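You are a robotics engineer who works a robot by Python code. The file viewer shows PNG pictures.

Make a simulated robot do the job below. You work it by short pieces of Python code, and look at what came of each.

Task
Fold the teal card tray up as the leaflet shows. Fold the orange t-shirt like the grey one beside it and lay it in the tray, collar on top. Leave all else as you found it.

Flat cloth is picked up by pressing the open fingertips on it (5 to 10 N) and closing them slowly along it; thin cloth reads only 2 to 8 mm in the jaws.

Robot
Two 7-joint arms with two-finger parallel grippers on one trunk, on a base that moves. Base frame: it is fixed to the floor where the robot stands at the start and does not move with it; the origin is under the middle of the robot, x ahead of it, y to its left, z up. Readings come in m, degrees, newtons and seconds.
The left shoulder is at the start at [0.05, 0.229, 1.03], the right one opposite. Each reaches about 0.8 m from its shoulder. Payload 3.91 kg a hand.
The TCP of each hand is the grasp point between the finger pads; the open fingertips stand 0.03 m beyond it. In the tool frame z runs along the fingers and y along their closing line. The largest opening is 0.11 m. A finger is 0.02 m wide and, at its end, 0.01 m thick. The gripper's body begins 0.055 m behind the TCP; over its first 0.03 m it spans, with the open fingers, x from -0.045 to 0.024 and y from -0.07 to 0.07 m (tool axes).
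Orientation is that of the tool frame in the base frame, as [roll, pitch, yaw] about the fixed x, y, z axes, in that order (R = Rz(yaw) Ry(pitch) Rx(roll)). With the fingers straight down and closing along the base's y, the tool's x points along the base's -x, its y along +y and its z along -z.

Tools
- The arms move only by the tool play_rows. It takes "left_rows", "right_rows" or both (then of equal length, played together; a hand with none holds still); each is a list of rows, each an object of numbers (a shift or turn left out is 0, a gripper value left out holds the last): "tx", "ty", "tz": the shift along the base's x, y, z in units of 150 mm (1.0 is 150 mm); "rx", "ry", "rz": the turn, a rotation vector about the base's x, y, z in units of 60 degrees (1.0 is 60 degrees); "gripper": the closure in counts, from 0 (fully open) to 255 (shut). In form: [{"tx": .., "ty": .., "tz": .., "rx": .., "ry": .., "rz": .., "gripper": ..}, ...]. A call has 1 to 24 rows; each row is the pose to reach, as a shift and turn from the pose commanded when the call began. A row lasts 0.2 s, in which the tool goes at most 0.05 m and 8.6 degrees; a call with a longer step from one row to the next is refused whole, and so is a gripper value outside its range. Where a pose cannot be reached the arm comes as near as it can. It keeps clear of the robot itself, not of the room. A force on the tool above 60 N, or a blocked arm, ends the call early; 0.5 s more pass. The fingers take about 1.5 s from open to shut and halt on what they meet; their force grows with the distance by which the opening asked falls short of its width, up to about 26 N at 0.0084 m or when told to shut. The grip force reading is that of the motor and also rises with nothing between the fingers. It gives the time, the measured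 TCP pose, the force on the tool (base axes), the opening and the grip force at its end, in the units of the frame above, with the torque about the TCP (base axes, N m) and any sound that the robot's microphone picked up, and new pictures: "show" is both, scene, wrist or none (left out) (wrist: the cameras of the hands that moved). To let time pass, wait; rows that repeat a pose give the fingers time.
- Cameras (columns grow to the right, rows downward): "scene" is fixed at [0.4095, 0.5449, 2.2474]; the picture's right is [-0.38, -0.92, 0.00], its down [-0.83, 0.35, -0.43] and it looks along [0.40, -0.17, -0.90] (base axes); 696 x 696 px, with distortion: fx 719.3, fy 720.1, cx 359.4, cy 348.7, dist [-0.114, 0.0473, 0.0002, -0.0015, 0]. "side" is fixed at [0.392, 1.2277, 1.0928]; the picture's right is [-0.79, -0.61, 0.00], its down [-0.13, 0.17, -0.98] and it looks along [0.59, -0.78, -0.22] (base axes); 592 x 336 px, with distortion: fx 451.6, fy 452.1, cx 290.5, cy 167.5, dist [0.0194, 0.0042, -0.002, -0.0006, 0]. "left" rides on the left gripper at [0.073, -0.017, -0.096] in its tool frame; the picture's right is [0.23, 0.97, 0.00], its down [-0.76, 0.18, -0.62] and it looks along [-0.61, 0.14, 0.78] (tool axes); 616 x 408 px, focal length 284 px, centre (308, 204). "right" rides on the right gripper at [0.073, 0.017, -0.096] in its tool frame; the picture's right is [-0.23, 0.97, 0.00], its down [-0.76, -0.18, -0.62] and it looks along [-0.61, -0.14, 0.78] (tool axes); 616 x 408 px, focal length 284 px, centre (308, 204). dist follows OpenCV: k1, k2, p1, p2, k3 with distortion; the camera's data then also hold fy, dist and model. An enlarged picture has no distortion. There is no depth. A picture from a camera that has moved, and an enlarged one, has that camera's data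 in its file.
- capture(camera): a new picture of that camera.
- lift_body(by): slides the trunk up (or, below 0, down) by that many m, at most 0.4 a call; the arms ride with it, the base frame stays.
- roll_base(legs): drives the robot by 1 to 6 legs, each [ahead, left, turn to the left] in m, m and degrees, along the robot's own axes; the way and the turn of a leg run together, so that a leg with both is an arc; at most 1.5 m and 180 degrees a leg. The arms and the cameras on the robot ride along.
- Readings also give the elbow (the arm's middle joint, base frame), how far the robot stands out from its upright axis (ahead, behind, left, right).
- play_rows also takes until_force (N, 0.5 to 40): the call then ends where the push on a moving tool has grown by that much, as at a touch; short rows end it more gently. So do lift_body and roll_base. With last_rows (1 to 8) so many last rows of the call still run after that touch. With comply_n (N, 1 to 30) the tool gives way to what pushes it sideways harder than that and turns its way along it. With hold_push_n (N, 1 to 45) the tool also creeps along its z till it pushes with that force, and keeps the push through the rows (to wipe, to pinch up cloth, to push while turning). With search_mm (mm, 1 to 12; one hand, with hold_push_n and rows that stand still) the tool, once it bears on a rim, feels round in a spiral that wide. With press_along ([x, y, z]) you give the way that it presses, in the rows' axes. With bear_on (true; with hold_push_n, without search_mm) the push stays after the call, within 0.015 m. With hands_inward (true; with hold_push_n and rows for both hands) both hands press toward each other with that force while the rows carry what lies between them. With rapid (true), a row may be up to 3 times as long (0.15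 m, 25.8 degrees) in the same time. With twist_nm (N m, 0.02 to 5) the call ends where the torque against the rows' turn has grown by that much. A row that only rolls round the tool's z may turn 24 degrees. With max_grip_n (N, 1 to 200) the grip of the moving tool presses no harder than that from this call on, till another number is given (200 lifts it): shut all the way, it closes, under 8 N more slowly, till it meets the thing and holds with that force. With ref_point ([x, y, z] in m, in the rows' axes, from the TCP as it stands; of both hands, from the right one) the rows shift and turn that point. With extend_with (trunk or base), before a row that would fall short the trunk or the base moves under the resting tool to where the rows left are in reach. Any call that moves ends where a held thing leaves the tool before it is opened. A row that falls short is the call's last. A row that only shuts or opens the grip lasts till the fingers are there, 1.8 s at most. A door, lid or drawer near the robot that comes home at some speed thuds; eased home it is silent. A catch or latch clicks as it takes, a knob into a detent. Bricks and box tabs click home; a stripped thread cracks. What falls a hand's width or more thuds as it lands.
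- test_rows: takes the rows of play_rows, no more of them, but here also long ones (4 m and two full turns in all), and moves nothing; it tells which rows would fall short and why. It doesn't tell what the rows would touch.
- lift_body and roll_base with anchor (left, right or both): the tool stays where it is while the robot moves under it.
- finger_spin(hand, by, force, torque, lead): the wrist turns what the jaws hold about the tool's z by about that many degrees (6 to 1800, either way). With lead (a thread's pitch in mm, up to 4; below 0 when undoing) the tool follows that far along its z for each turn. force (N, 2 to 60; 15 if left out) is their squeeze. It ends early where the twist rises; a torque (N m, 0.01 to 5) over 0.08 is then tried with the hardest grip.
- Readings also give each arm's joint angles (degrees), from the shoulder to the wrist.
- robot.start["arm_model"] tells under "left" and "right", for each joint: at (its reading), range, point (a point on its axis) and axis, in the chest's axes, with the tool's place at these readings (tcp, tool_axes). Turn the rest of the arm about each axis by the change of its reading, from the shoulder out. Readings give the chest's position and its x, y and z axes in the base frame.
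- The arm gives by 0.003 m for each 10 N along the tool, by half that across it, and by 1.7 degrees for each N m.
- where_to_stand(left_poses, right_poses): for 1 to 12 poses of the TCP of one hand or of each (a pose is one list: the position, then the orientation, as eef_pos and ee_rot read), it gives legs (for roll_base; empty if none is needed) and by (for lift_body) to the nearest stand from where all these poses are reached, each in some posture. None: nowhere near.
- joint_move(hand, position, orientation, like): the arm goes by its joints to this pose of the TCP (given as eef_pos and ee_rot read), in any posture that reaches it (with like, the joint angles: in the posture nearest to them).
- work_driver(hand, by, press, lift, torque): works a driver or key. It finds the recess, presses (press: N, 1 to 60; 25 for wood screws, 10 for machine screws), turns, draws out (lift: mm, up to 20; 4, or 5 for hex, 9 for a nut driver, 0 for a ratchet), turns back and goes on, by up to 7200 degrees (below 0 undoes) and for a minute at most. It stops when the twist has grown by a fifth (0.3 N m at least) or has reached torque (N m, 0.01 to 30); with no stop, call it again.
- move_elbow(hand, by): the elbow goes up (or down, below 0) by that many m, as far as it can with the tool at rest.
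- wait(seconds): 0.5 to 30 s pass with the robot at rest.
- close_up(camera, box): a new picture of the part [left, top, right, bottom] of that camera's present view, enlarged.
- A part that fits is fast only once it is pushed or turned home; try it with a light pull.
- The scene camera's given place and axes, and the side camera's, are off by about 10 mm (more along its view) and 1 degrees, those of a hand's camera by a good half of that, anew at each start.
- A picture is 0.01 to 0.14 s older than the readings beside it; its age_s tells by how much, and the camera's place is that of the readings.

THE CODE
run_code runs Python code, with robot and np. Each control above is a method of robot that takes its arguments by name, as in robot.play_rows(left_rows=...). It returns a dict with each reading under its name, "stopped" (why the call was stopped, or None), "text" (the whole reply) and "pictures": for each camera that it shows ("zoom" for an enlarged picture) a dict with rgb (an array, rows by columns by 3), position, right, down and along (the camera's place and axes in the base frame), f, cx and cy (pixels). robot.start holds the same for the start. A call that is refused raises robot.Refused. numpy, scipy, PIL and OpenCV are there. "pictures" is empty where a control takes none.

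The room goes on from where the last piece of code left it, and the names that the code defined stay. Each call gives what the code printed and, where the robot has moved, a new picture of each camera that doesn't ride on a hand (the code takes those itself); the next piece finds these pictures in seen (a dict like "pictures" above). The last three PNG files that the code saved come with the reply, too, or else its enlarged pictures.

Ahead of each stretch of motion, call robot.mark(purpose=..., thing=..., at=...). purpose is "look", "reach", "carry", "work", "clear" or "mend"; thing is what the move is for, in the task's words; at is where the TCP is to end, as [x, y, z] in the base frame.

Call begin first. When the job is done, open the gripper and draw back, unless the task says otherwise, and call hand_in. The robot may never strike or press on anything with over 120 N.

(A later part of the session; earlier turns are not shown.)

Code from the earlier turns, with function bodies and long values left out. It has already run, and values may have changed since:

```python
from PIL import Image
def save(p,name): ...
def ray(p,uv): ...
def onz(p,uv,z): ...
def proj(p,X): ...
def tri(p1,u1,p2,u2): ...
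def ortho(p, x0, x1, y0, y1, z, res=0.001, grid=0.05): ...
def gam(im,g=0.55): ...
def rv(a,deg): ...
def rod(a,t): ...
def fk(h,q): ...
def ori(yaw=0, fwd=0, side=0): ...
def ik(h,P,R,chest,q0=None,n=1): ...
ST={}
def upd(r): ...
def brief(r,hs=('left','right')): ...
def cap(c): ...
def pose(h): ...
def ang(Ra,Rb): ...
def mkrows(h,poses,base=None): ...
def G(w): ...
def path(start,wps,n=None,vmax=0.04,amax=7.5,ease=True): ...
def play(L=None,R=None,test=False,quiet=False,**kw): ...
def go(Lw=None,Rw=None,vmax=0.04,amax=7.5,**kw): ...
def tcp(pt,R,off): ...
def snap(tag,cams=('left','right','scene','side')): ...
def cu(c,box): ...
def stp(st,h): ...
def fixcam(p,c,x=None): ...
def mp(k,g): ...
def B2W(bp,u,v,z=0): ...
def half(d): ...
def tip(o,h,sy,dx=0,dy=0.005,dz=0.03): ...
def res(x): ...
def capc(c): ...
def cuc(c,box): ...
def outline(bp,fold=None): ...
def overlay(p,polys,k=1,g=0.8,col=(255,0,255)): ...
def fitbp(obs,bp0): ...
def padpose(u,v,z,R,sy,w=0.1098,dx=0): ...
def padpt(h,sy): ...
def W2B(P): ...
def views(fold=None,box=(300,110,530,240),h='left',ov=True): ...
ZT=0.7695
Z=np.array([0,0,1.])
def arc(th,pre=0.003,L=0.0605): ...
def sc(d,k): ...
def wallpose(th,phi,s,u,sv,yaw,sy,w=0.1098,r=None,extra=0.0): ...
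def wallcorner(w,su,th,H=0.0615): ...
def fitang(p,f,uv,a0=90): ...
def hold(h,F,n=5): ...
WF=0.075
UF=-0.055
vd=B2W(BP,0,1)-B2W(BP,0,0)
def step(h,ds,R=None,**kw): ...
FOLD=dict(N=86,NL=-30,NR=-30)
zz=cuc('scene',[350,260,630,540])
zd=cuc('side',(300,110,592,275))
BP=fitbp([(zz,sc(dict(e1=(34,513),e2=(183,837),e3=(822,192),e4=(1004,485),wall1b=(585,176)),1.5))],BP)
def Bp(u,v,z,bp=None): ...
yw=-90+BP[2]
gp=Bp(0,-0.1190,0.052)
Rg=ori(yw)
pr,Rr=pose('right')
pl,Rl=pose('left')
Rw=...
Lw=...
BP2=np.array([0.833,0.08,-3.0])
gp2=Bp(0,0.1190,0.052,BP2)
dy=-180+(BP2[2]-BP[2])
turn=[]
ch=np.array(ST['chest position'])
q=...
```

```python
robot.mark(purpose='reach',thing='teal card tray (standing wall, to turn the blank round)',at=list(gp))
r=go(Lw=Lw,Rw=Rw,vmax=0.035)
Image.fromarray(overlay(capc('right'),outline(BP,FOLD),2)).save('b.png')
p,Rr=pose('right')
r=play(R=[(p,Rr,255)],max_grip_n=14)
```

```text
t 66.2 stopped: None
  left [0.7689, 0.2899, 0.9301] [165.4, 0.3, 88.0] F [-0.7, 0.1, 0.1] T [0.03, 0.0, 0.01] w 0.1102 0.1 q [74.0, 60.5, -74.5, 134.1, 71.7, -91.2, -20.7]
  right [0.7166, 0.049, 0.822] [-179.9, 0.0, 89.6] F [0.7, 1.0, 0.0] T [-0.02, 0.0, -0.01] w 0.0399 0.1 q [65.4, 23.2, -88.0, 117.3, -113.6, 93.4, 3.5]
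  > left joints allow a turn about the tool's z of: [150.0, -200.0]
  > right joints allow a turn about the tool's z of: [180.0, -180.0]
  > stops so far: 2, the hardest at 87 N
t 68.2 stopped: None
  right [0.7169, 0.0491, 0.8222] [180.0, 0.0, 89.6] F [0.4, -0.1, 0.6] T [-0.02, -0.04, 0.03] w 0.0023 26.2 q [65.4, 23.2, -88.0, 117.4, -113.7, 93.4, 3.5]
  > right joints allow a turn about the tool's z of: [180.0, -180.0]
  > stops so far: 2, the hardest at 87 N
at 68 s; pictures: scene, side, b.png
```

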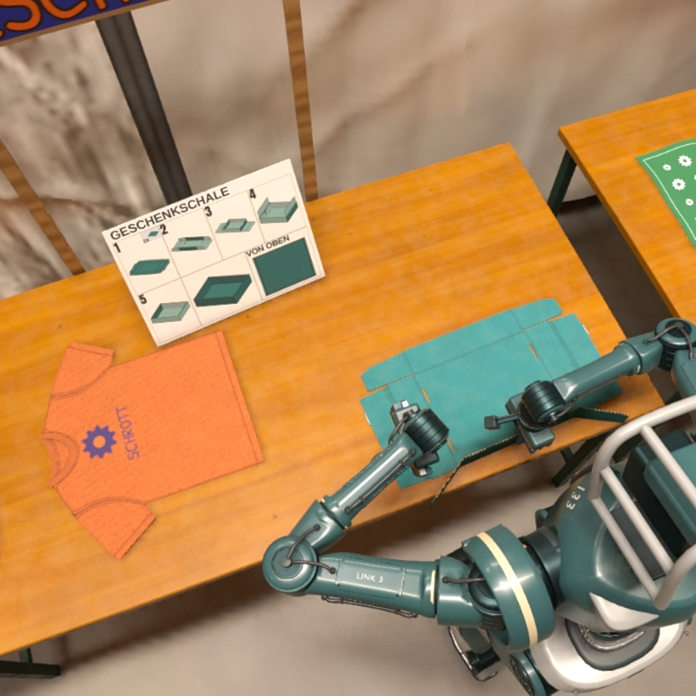

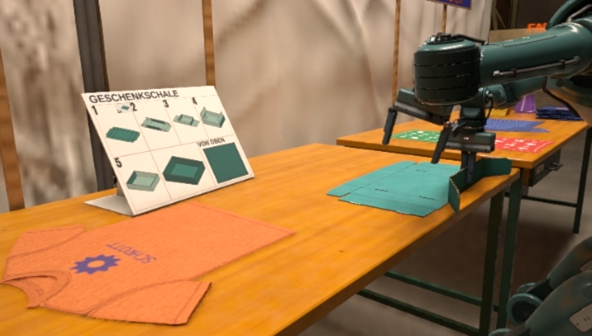

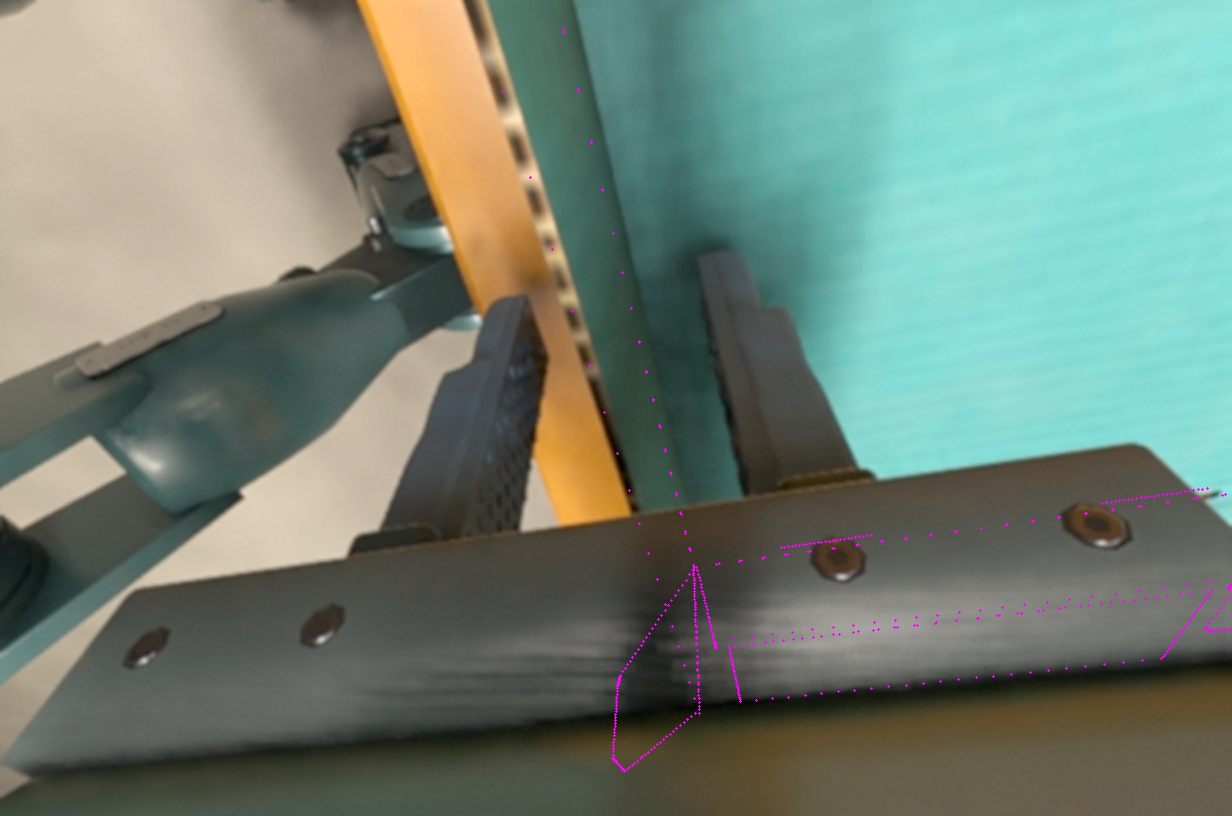

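```python
print(ST['time'], ST['right_eef_pos'], ST['right_grip_width'])
p,Rr=pose('right')
gp2=Bp(0,0.1160,0.052,BP2)
robot.mark(purpose='carry',thing='teal card tray (turn it half round)',at=list(gp2))
turn=[]
for s in np.arange(1,25)/24:
    s=s-0.09*np.sin(2*np.pi*s)/(2*np.pi)
    turn.append((p+(gp2-gp)*s+np.array([0.035,0.04,0])*np.sin(np.pi*s)+Z*0.002*min(1,6*s,6*(1-s)),ori(yw+dy*s)))
print(max(ang(a[1],b[1]) for a,b in zip(turn,turn[1:])))
play(R=turn[:12],test=True)
```

```text
68.2 [0.7169, 0.0491, 0.8222] 0.0023
8.292400396857442
every row is in reach
at 68 s; pictures: scene, side
```

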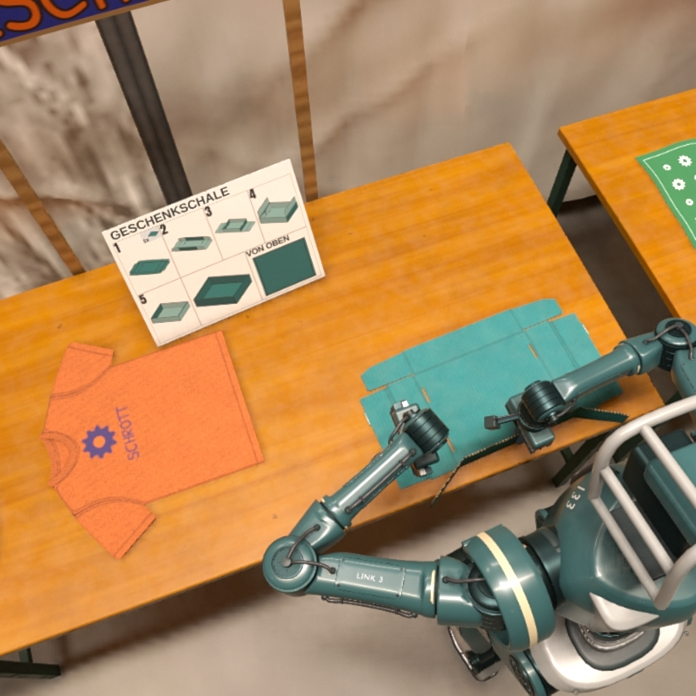

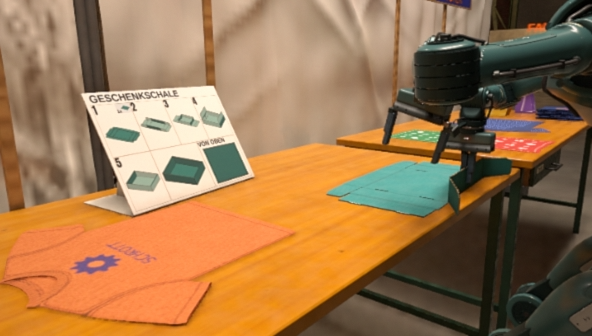

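```python
rows=mkrows('right',turn)
for i,s in enumerate(np.arange(1,25)/24):
    s=s-0.09*np.sin(2*np.pi*s)/(2*np.pi);rows[i].update(rx=0,ry=0,rz=round(float(dy*s/60),5))
print(robot.test_rows(right_rows=rows)['text'])
r=upd(robot.play_rows(right_rows=rows));brief(r)
BP=BP2.copy();FOLD=dict(F=90,FL=-30,FR=-30)
zz=cuc('scene',[340,250,630,540]);Image.fromarray(overlay(zz,outline(BP,FOLD),1.5)).save('a.png')
Image.fromarray(overlay(capc('left'),outline(BP,FOLD),2)).save('b.png')
```

```text
every row is in reach
t 73.5 stopped: None
  left [0.7692, 0.2889, 0.9305] [165.5, 0.3, 88.0] F [-0.4, 0.3, -0.8] T [-0.02, 0.02, 0.02] w 0.1102 0.0 q [74.3, 60.3, -74.4, 134.2, 72.0, -91.5, -20.5]
  right [0.9506, 0.0721, 0.8226] [179.8, 0.1, -92.9] F [0.7, -0.4, 1.8] T [-0.02, 0.01, 0.05] w 0.0027 13.4 q [64.0, 0.4, -61.5, 55.3, -127.1, 95.8, 139.2]
  > right joints allow a turn about the tool's z of: [40.0, -310.0]
  > stops so far: 2, the hardest at 87 N
at 73 s; pictures: scene, side, a.png, b.png
```

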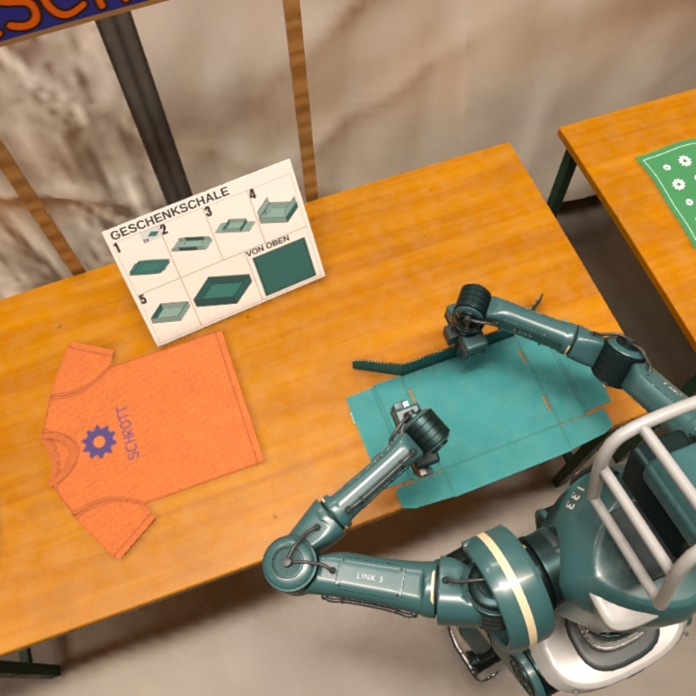

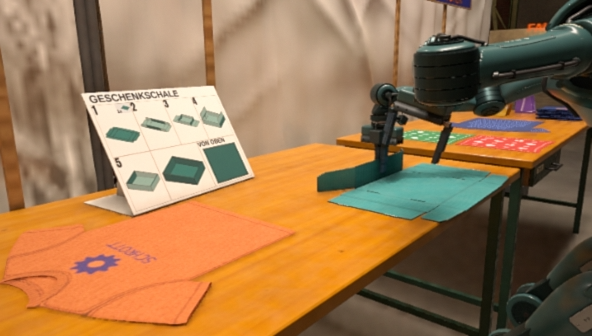

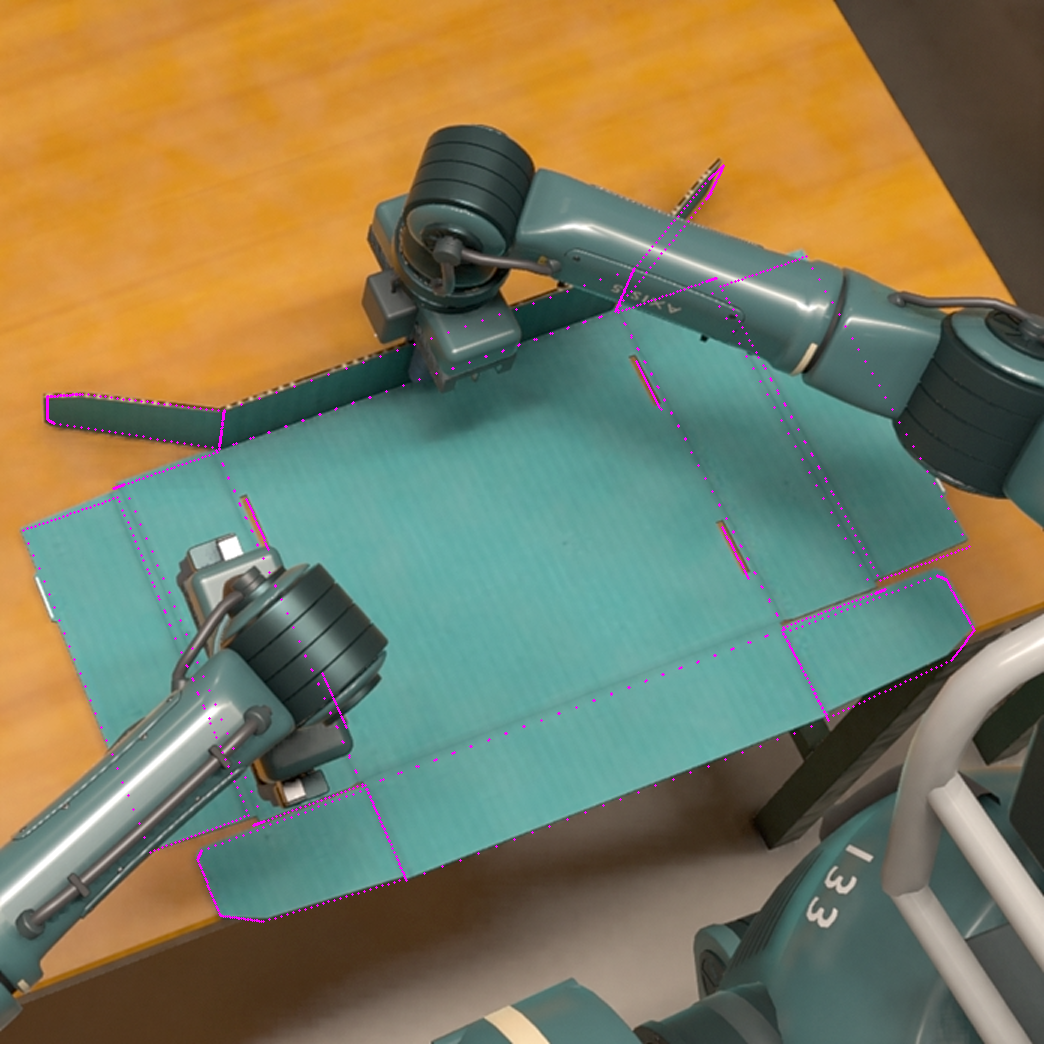

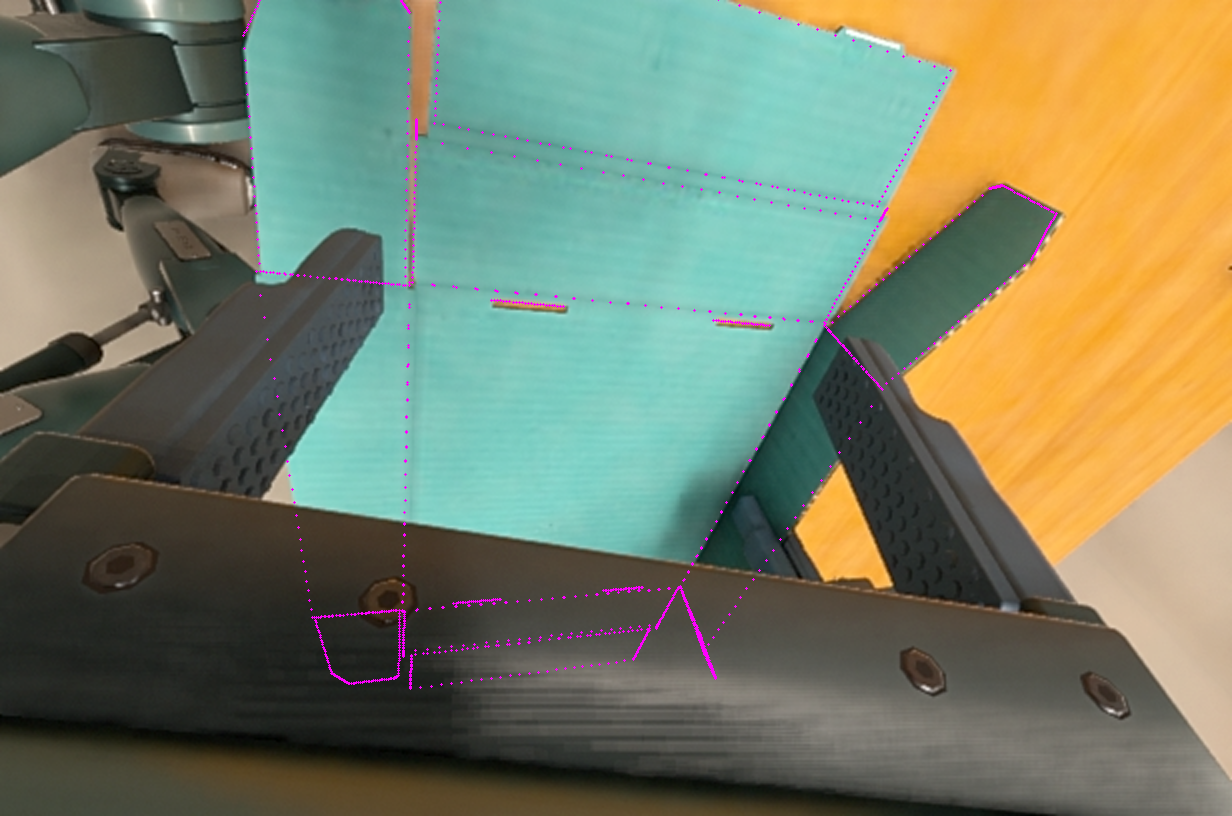

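```python
BP=fitbp([(capc('left'),half(dict(b4=(412,287),s4=(492,303),s3=(567,309),s2=(717,323),s1=(773,326),wall2a=(258,272),e1=(955,70)))),(zz,sc(dict(b3=(781,623),wall2b=(828,717),wall2a=(406,879),e4=(966,540),e1=(21,530),s7=(720,521),s8=(748,575)),1.5))],BP)
yw=-90+BP[2];UW=-0.045
pr,Rr=pose('right');Rh=ori(90+BP[2])
Rw=[(pr+[0,0,0.03],Rr,G(0.05)),(pr+[-0.025,-0.005,0.06],Rr,G(0.06)),(Bp(0.04,0.025,0.095),Rh,G(0.075)),(Bp(0.05,0.0,0.040),Rh,G(0.075))]
n0=wallpose(0,25,0.014,UW,-1,yw,-1,extra=-0.007);print(n0[0])
Lw=[(np.array([0.72,0.19,0.88]),ori(yw,0,21)),(n0[0]+[-0.004,0.004,0.03],n0[1]),n0]
go(Lw=Lw,Rw=Rw,test=True)
```

```text
bp [ 0.8352  0.0799 -2.6766] rms 0.9776611161423491
[0.6967 0.1314 0.8072]
every row is in reach
at 73 s; pictures: scene, side
```

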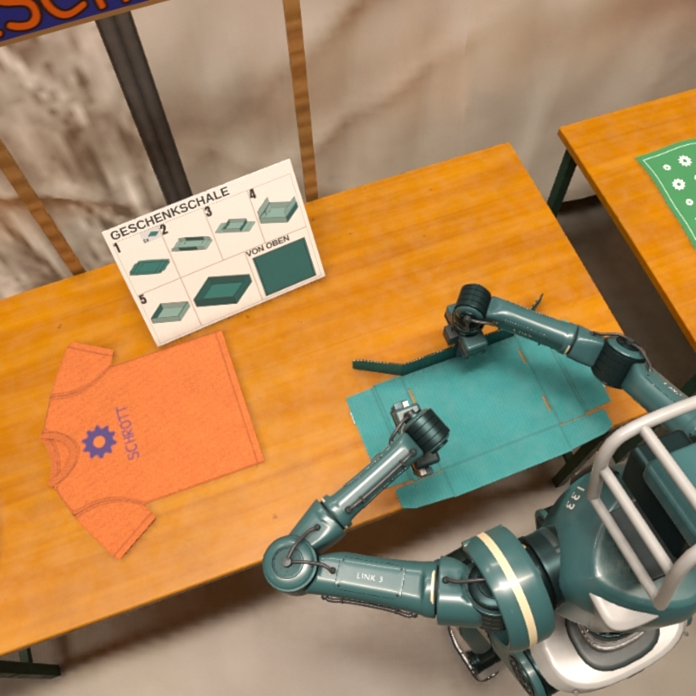

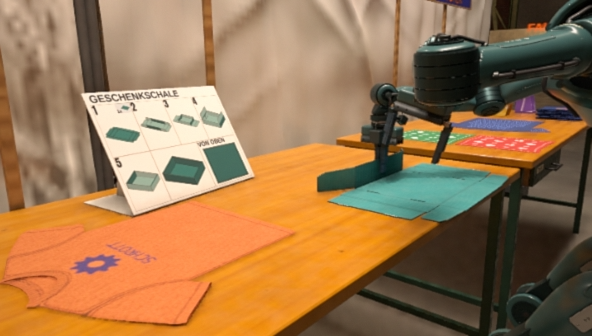

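```python
robot.mark(purpose='reach',thing='teal card tray (hold floor, second long wall)',at=list(n0[0]))
Rp=[(pr,Rr,G(0.04))]*2+path((pr,Rr),Rw,vmax=0.032)
Rp+=[(Bp(0.05,0,z),Rh) for z in(0.036,0.0325,0.0295,0.0265,0.0245)]
Lp=path(pose('left'),Lw,len(Rp)-2)
r=play(L=Lp,R=Rp,max_grip_n=200)
print(W2B(padpt('left',-1)))
FOLD=dict(F=86,FL=-30,FR=-30)
views(FOLD,box=(330,130,540,249))
```

```text
t 76.7 stopped: None
  left [0.6968, 0.1317, 0.8067] [154.9, -0.1, 87.5] F [-0.3, -0.1, -0.3] T [-0.03, -0.01, -0.01] w 0.1102 0.1 q [59.7, 25.7, -98.8, 132.6, 30.9, -99.3, 12.9]
  right [0.8315, 0.0318, 0.8035] [-179.9, 0.1, -92.9] F [-3.1, -4.2, 22.0] T [-0.09, 0.4, -0.03] w 0.0751 0.3 q [51.9, 18.5, -65.2, 94.5, -125.6, 101.4, 157.2]
  > left joints allow a turn about the tool's z of: [250.0, -200.0]
  > right joints allow a turn about the tool's z of: [30.0, -340.0]
  > stops so far: 2, the hardest at 87 N
[-0.0453 -0.1778 -0.0133]
at 77 s; pictures: scene, side, a.png, b.png
```

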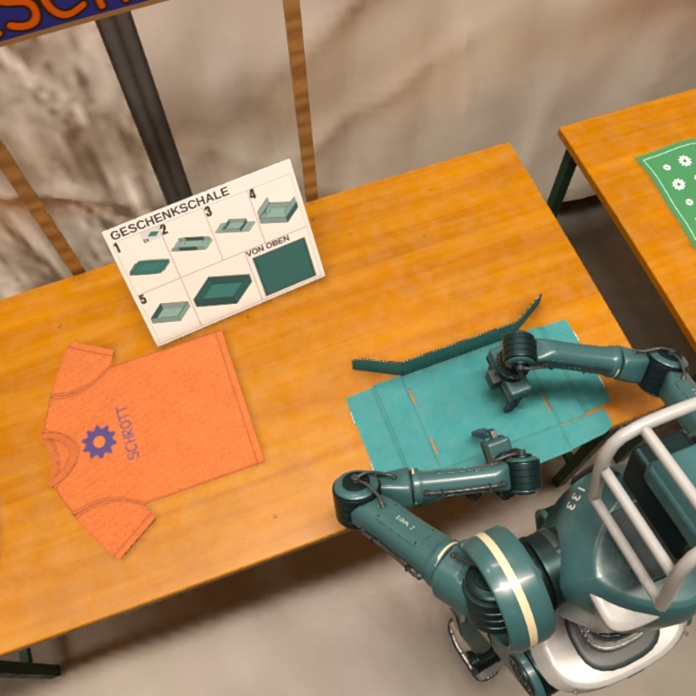

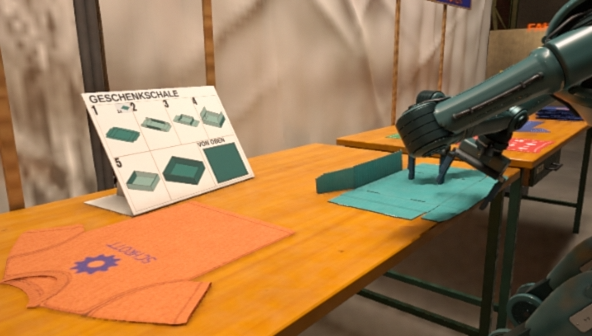

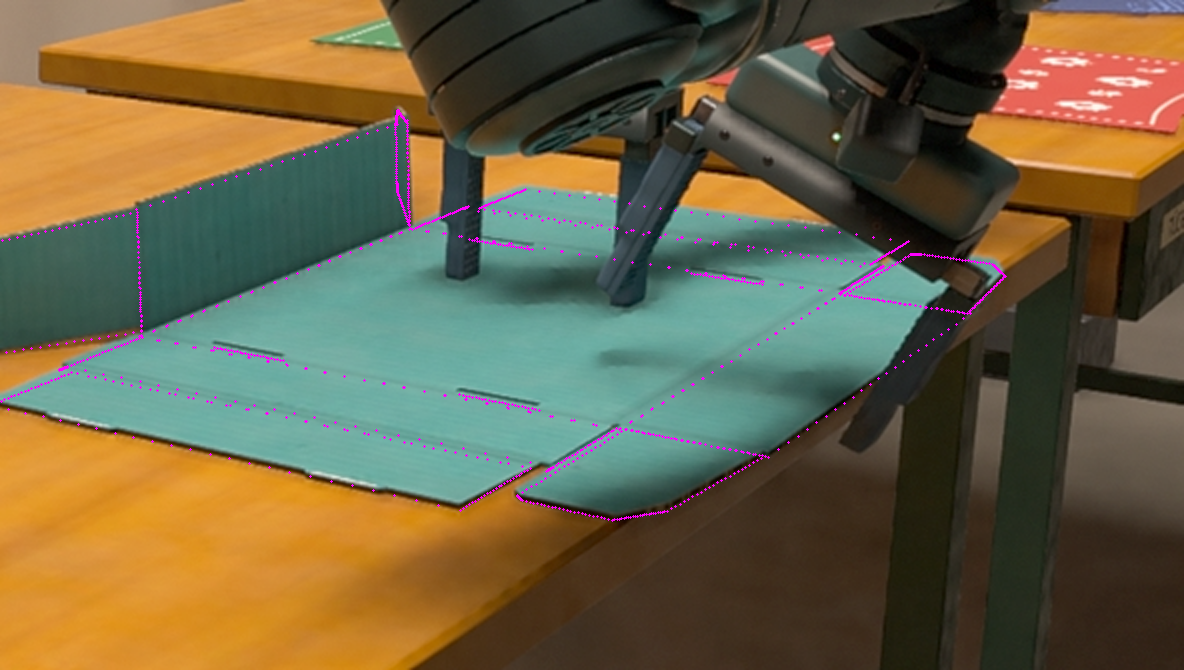

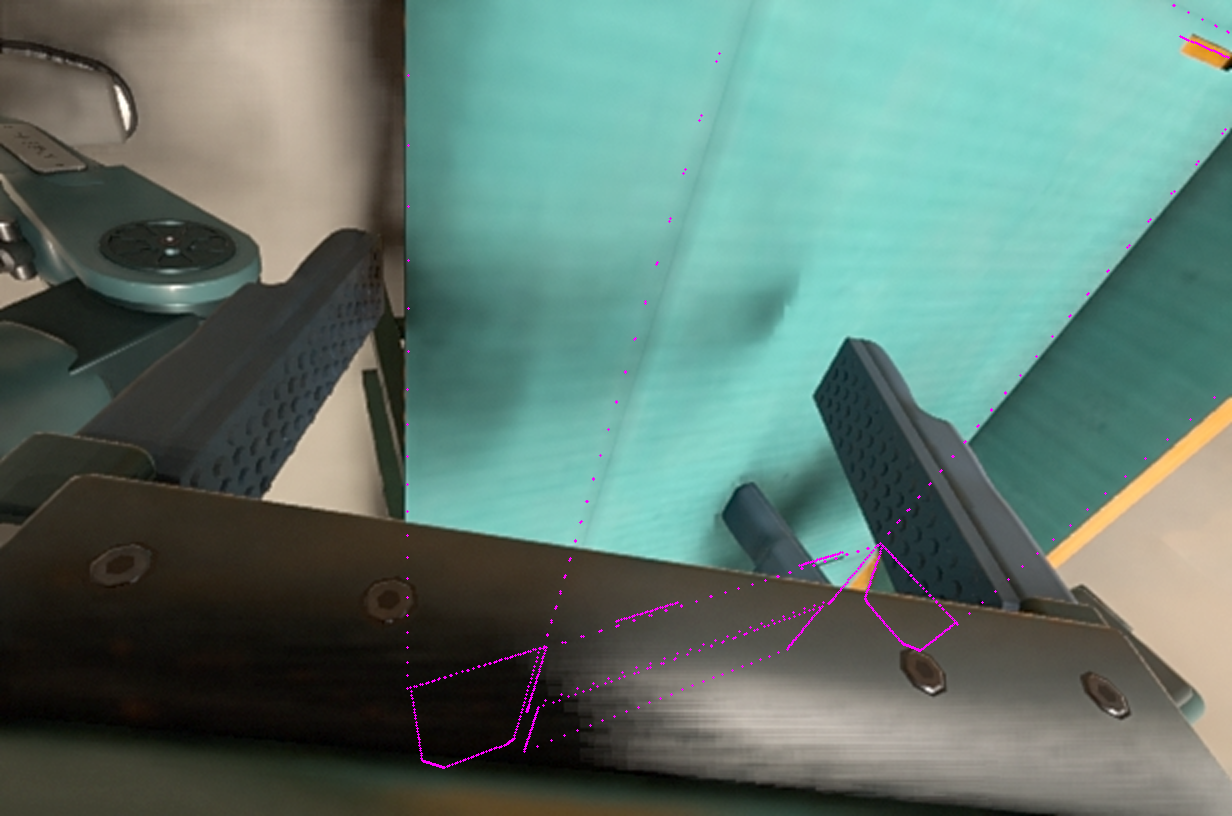

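```python
robot.mark(purpose='work',thing='teal card tray (fold second long wall up)',at=list(wallpose(145,20,0,-0.058,-1,yw,-1,r=0.048)[0]))
rows=[wallpose(th,ph,s,u,-1,yw,-1,extra=e) for th,ph,s,u,e in((0,25,.014,-.05,-0.003),(1,25,.014,-.055,0.001),(6,25,.014,-.056,.001),(13,25,.014,-.056,.001),(21,25,.014,-.056,.001),(30,25,.014,-.056,.001),(40,25,.014,-.056,.001),(50,24,.014,-.056,.001),(60,23,.014,-.056,.001))]
rows+=[wallpose(th,ph,0,-0.058,-1,yw,-1,r=0.048) for th,ph in((70,22),(82,21),(94,20),(106,20),(118,20),(129,20),(138,20),(145,20),(145,20))]
play(L=rows,test=True)
r=play(L=rows);print(W2B(padpt('left',-1)),ST['right_force'])
views(dict(FOLD,N=143),box=(330,130,540,249))
```

```text
every row is in reach
t 80.6 stopped: None
  left [0.801, 0.1401, 0.8531] [160.4, -0.1, 87.0] F [-2.6, -0.5, 7.4] T [0.03, 0.42, -0.02] w 0.1102 0.1 q [68.6, 28.8, -86.1, 118.4, 50.9, -91.4, -5.5]
  > left joints allow a turn about the tool's z of: [140.0, -180.0]
  > stops so far: 2, the hardest at 87 N
[-0.0589 -0.0788  0.0369] [1.0, -0.2, 20.3]
at 81 s; pictures: scene, side, a.png, b.png
```

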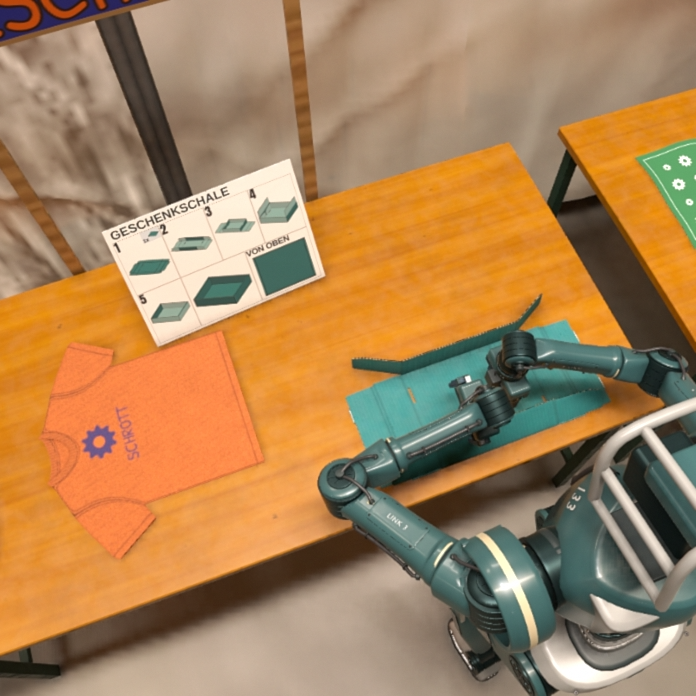

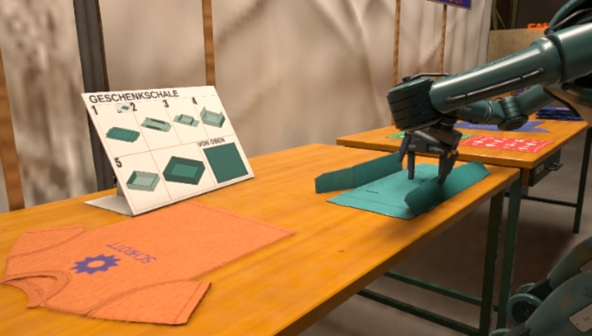

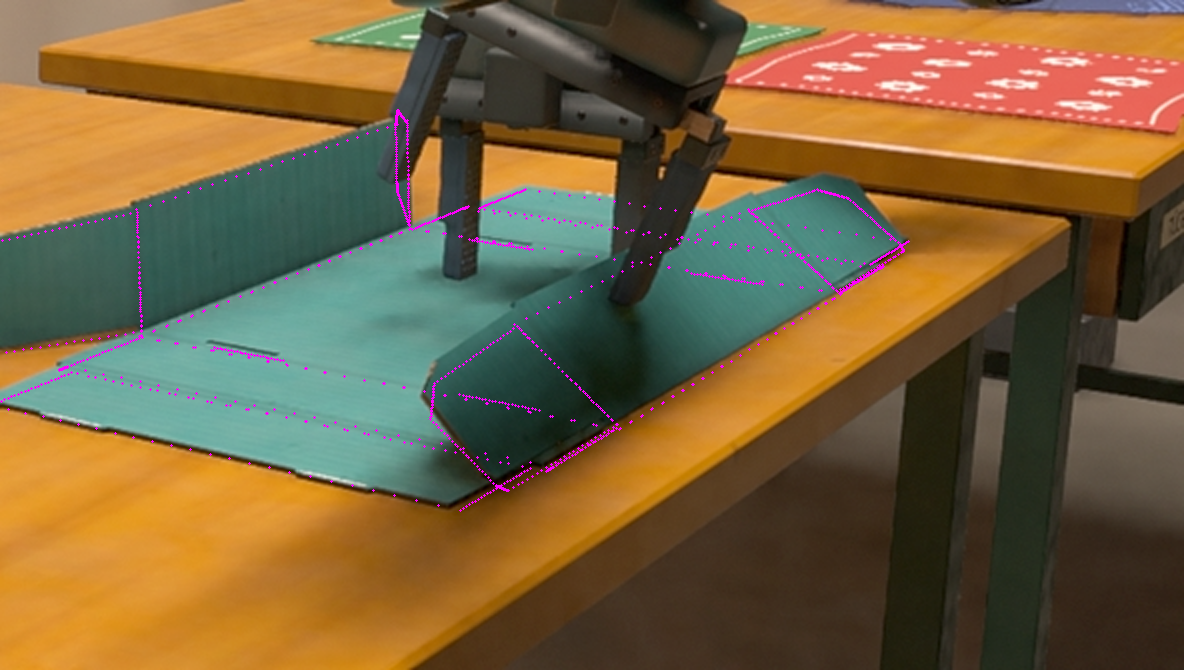

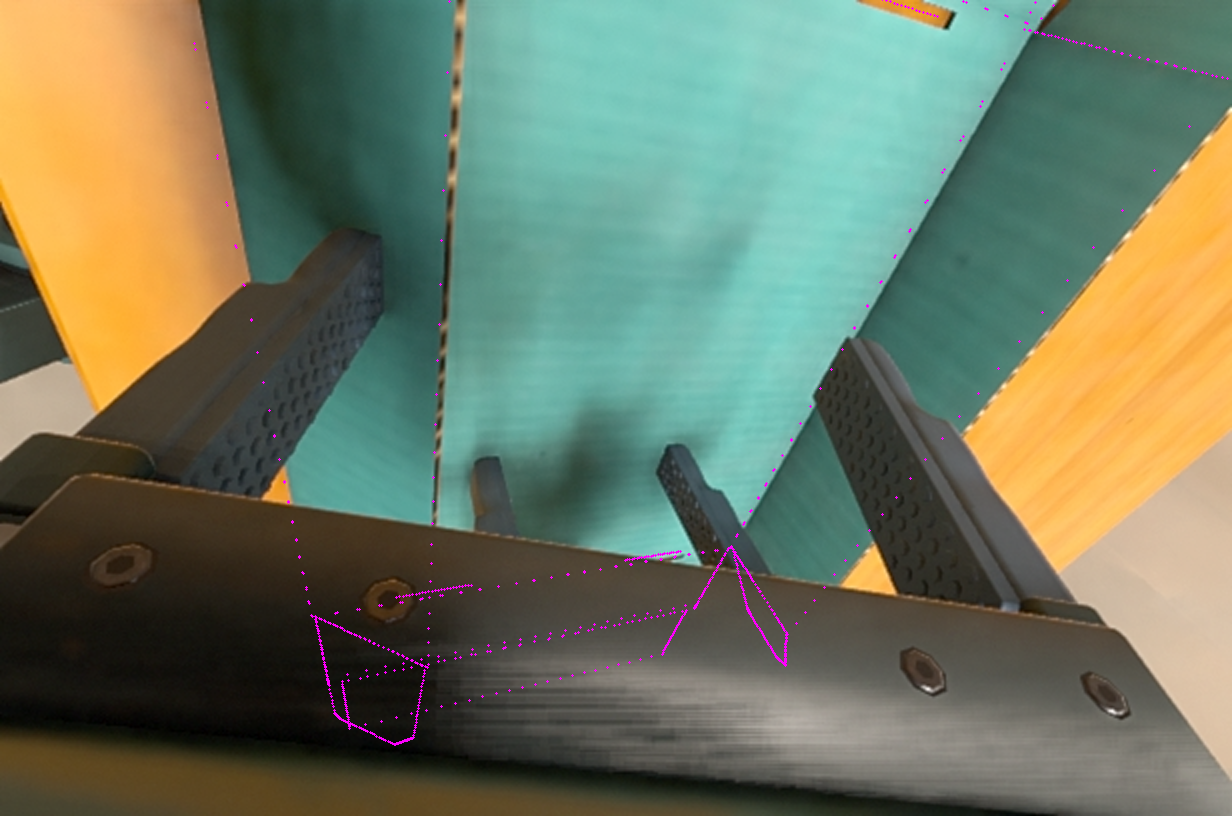

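```python
BP=BP+[0.0015,0.0003,-0.15]
# rows are relative to the commanded pose, which lies beyond the measured one by the give
base=rows[-1][:2]
rows2=[wallpose(th,20,0,-0.058,-1,yw,-1,r=0.048) for th in(149,153,156,156,156)]
r=upd(robot.play_rows(left_rows=mkrows('left',rows2,base)));brief(r,['left']);base=rows2[-1][:2]
print(W2B(padpt('left',-1)),ST['right_force'])
views(dict(FOLD,N=145),box=(330,130,540,249))
```

```text
t 81.7 stopped: None
  left [0.8064, 0.1385, 0.8473] [161.1, -0.1, 86.9] F [-6.0, -0.1, 11.1] T [0.05, 0.75, -0.01] w 0.1102 0.1 q [68.3, 28.7, -86.1, 116.6, 51.4, -90.4, -6.8]
  > left joints allow a turn about the tool's z of: [140.0, -170.0]
  > stops so far: 2, the hardest at 87 N
[-0.057  -0.0755  0.0316] [0.9, -0.5, 19.7]
at 82 s; pictures: scene, side, a.png, b.png
```

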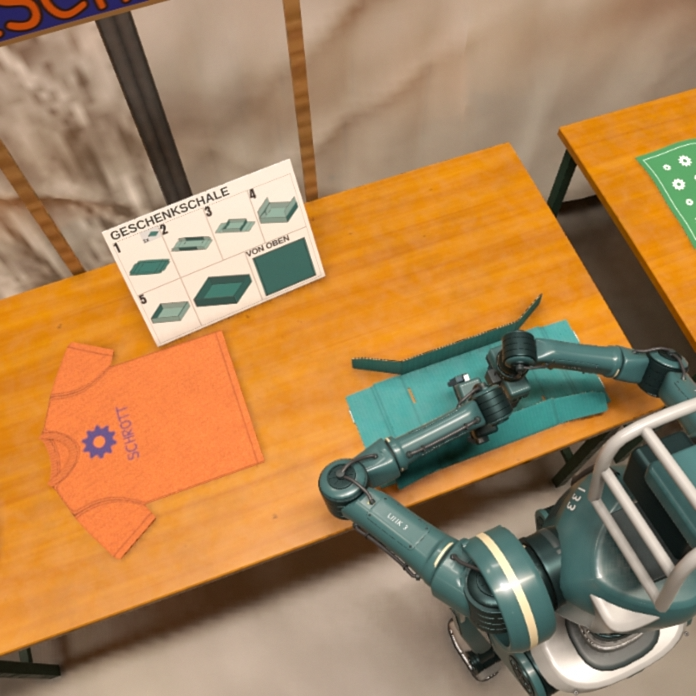

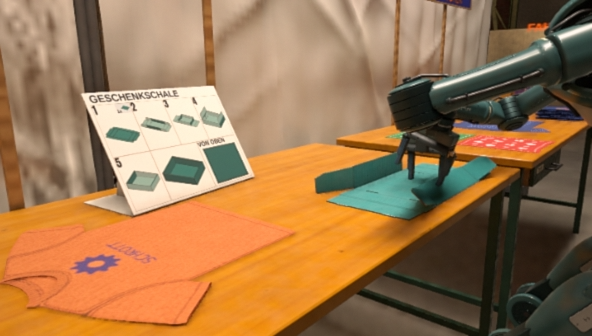

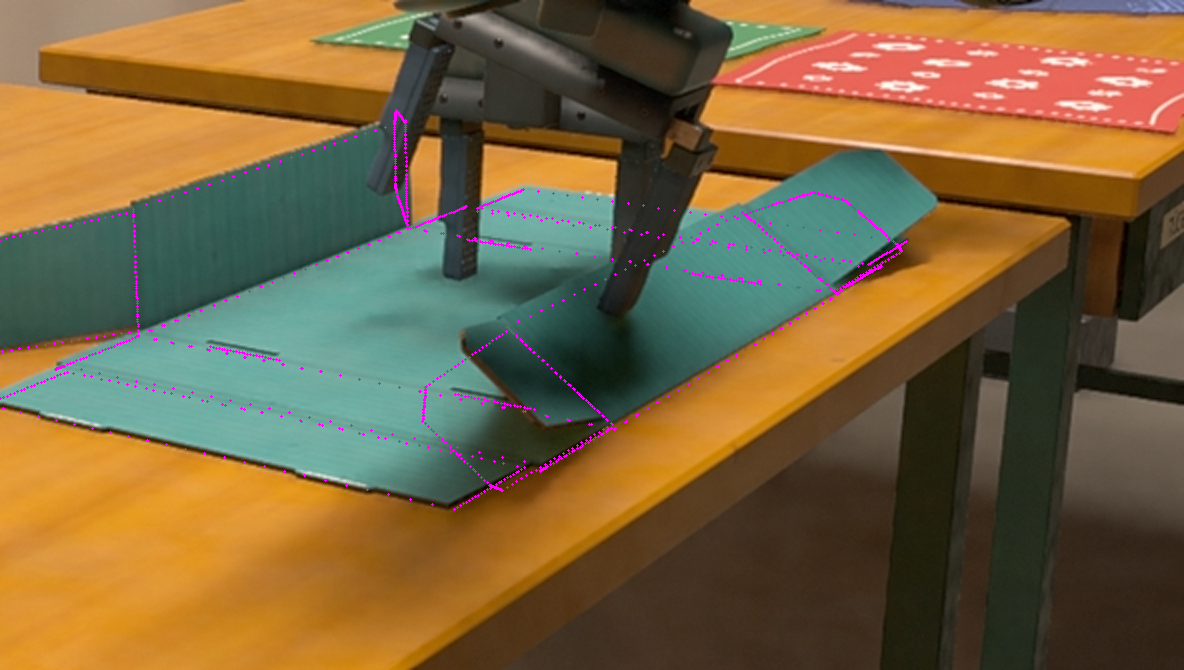

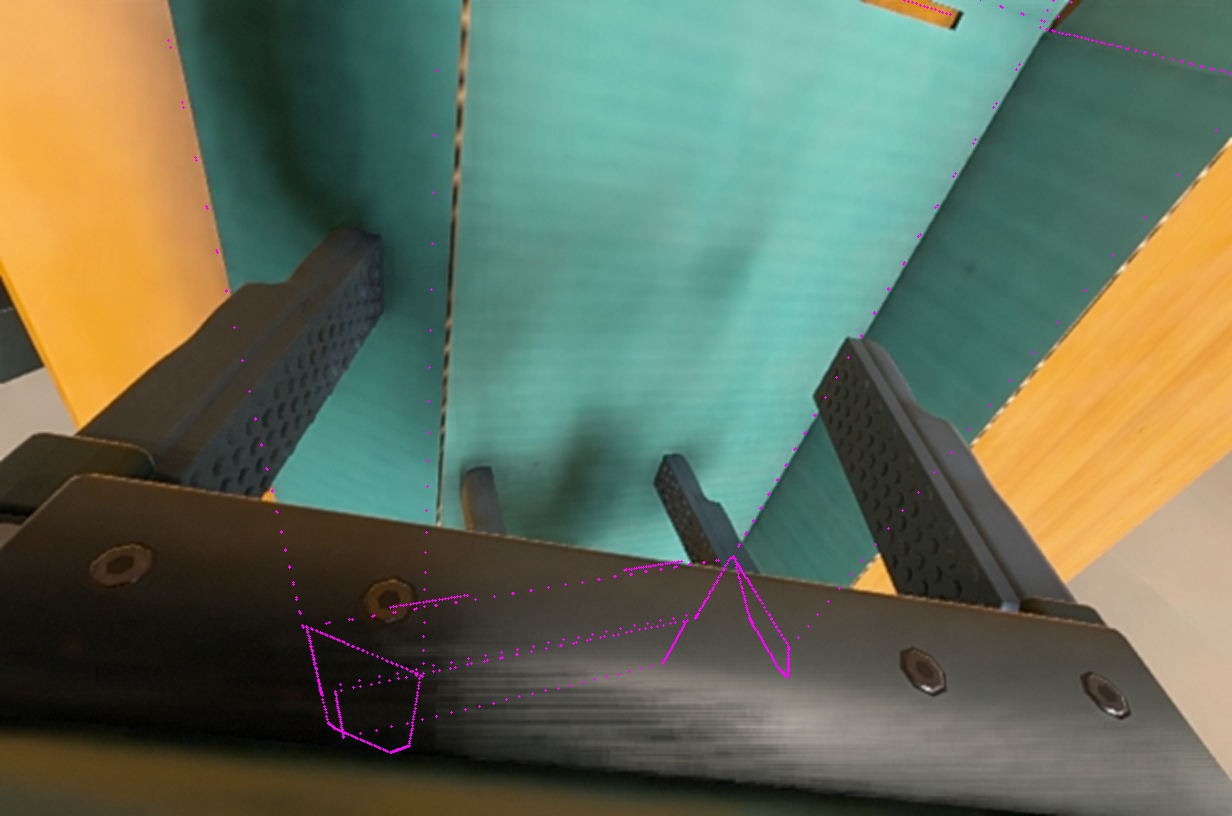

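```python
r=upd(robot.wait(seconds=1));brief(r,['left'])
r=upd(robot.wait(seconds=3));brief(r,['left'])
r=upd(robot.wait(seconds=1));brief(r,['left'])
views(dict(FOLD,N=143,NL=-20,NR=-20),box=(330,130,540,249))
```

```text
t 83.3 stopped: None
  left [0.8068, 0.1384, 0.8468] [160.9, -0.1, 86.9] F [-5.8, 0.7, 11.9] T [0.03, 0.71, -0.02] w 0.1102 0.2 q [68.2, 28.7, -86.2, 116.7, 51.0, -90.4, -6.6]
  > stops so far: 2, the hardest at 87 N
t 86.3 stopped: None
  left [0.8053, 0.1396, 0.846] [160.8, -0.1, 87.0] F [-5.2, 0.0, 10.5] T [-0.01, 0.63, 0.01] w 0.1102 0.0 q [68.2, 28.7, -86.2, 116.7, 50.8, -90.3, -6.6]
  > stops so far: 2, the hardest at 87 N
t 87.3 stopped: None
  left [0.8053, 0.1396, 0.846] [160.8, -0.1, 87.0] F [-4.2, 0.6, 9.5] T [0.03, 0.66, 0.0] w 0.1102 0.1 q [68.2, 28.7, -86.2, 116.7, 50.8, -90.3, -6.6]
  > stops so far: 2, the hardest at 87 N
at 87 s; pictures: scene, side, a.png, b.png
```

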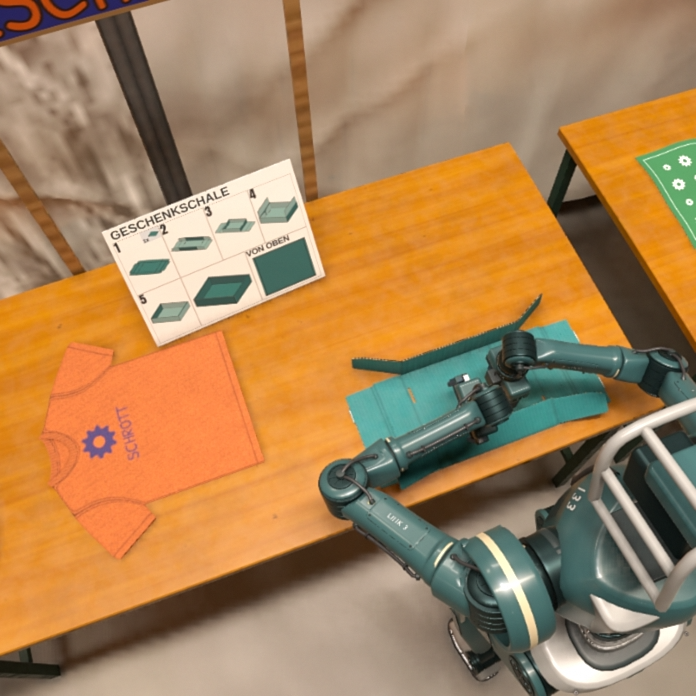

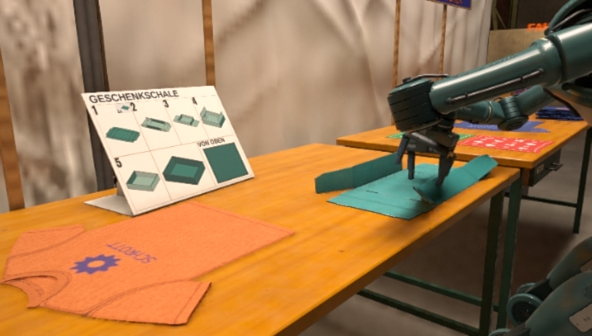

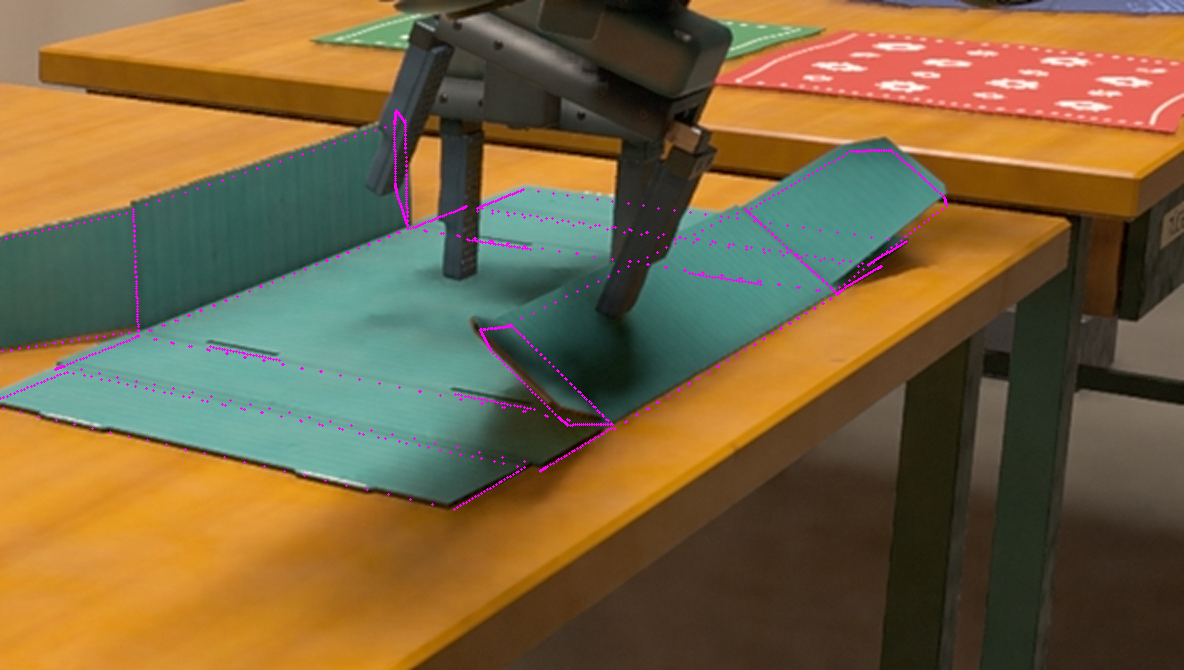

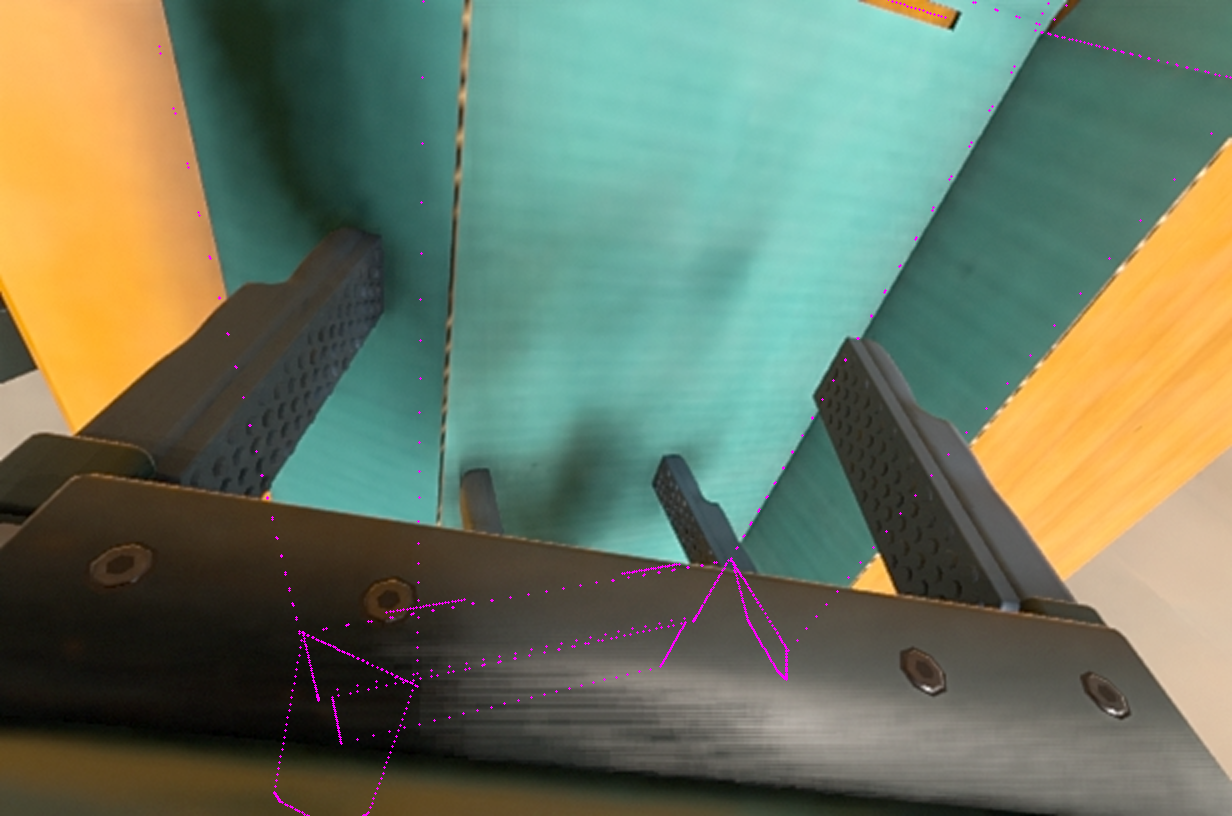

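```python
robot.mark(purpose='clear',thing='teal card tray (second long wall)',at=list(wallpose(60,18,0,-0.07,-1,yw,-1,r=0.052)[0]))
rows=[wallpose(th,ph,0,u,-1,yw,-1,r=rr) for th,ph,rr,u in((142,20,.048,-.058),(124,20,.048,-.058),(104,20,.048,-.058),(86,20,.049,-.058),(70,19,.05,-.06),(58,18,.052,-.07))]
r=upd(robot.play_rows(left_rows=mkrows('left',rows,base)));brief(r,['left'])
print(W2B(padpt('left',-1)),ST['right_force'])
views(dict(FOLD,N=75),box=(330,130,540,249))
```

```text
t 89.7 stopped: None
  left [0.7384, 0.1556, 0.8615] [162.0, 0.0, 86.9] F [-0.7, -0.5, 0.0] T [0.0, 0.04, -0.02] w 0.1102 0.1 q [67.4, 32.0, -87.2, 130.9, 51.4, -96.6, 2.6]
  > left joints allow a turn about the tool's z of: [210.0, -190.0]
  > stops so far: 2, the hardest at 87 N
[-0.0707 -0.145   0.0464] [1.1, -0.2, 20.0]
at 90 s; pictures: scene, side, a.png, b.png
```

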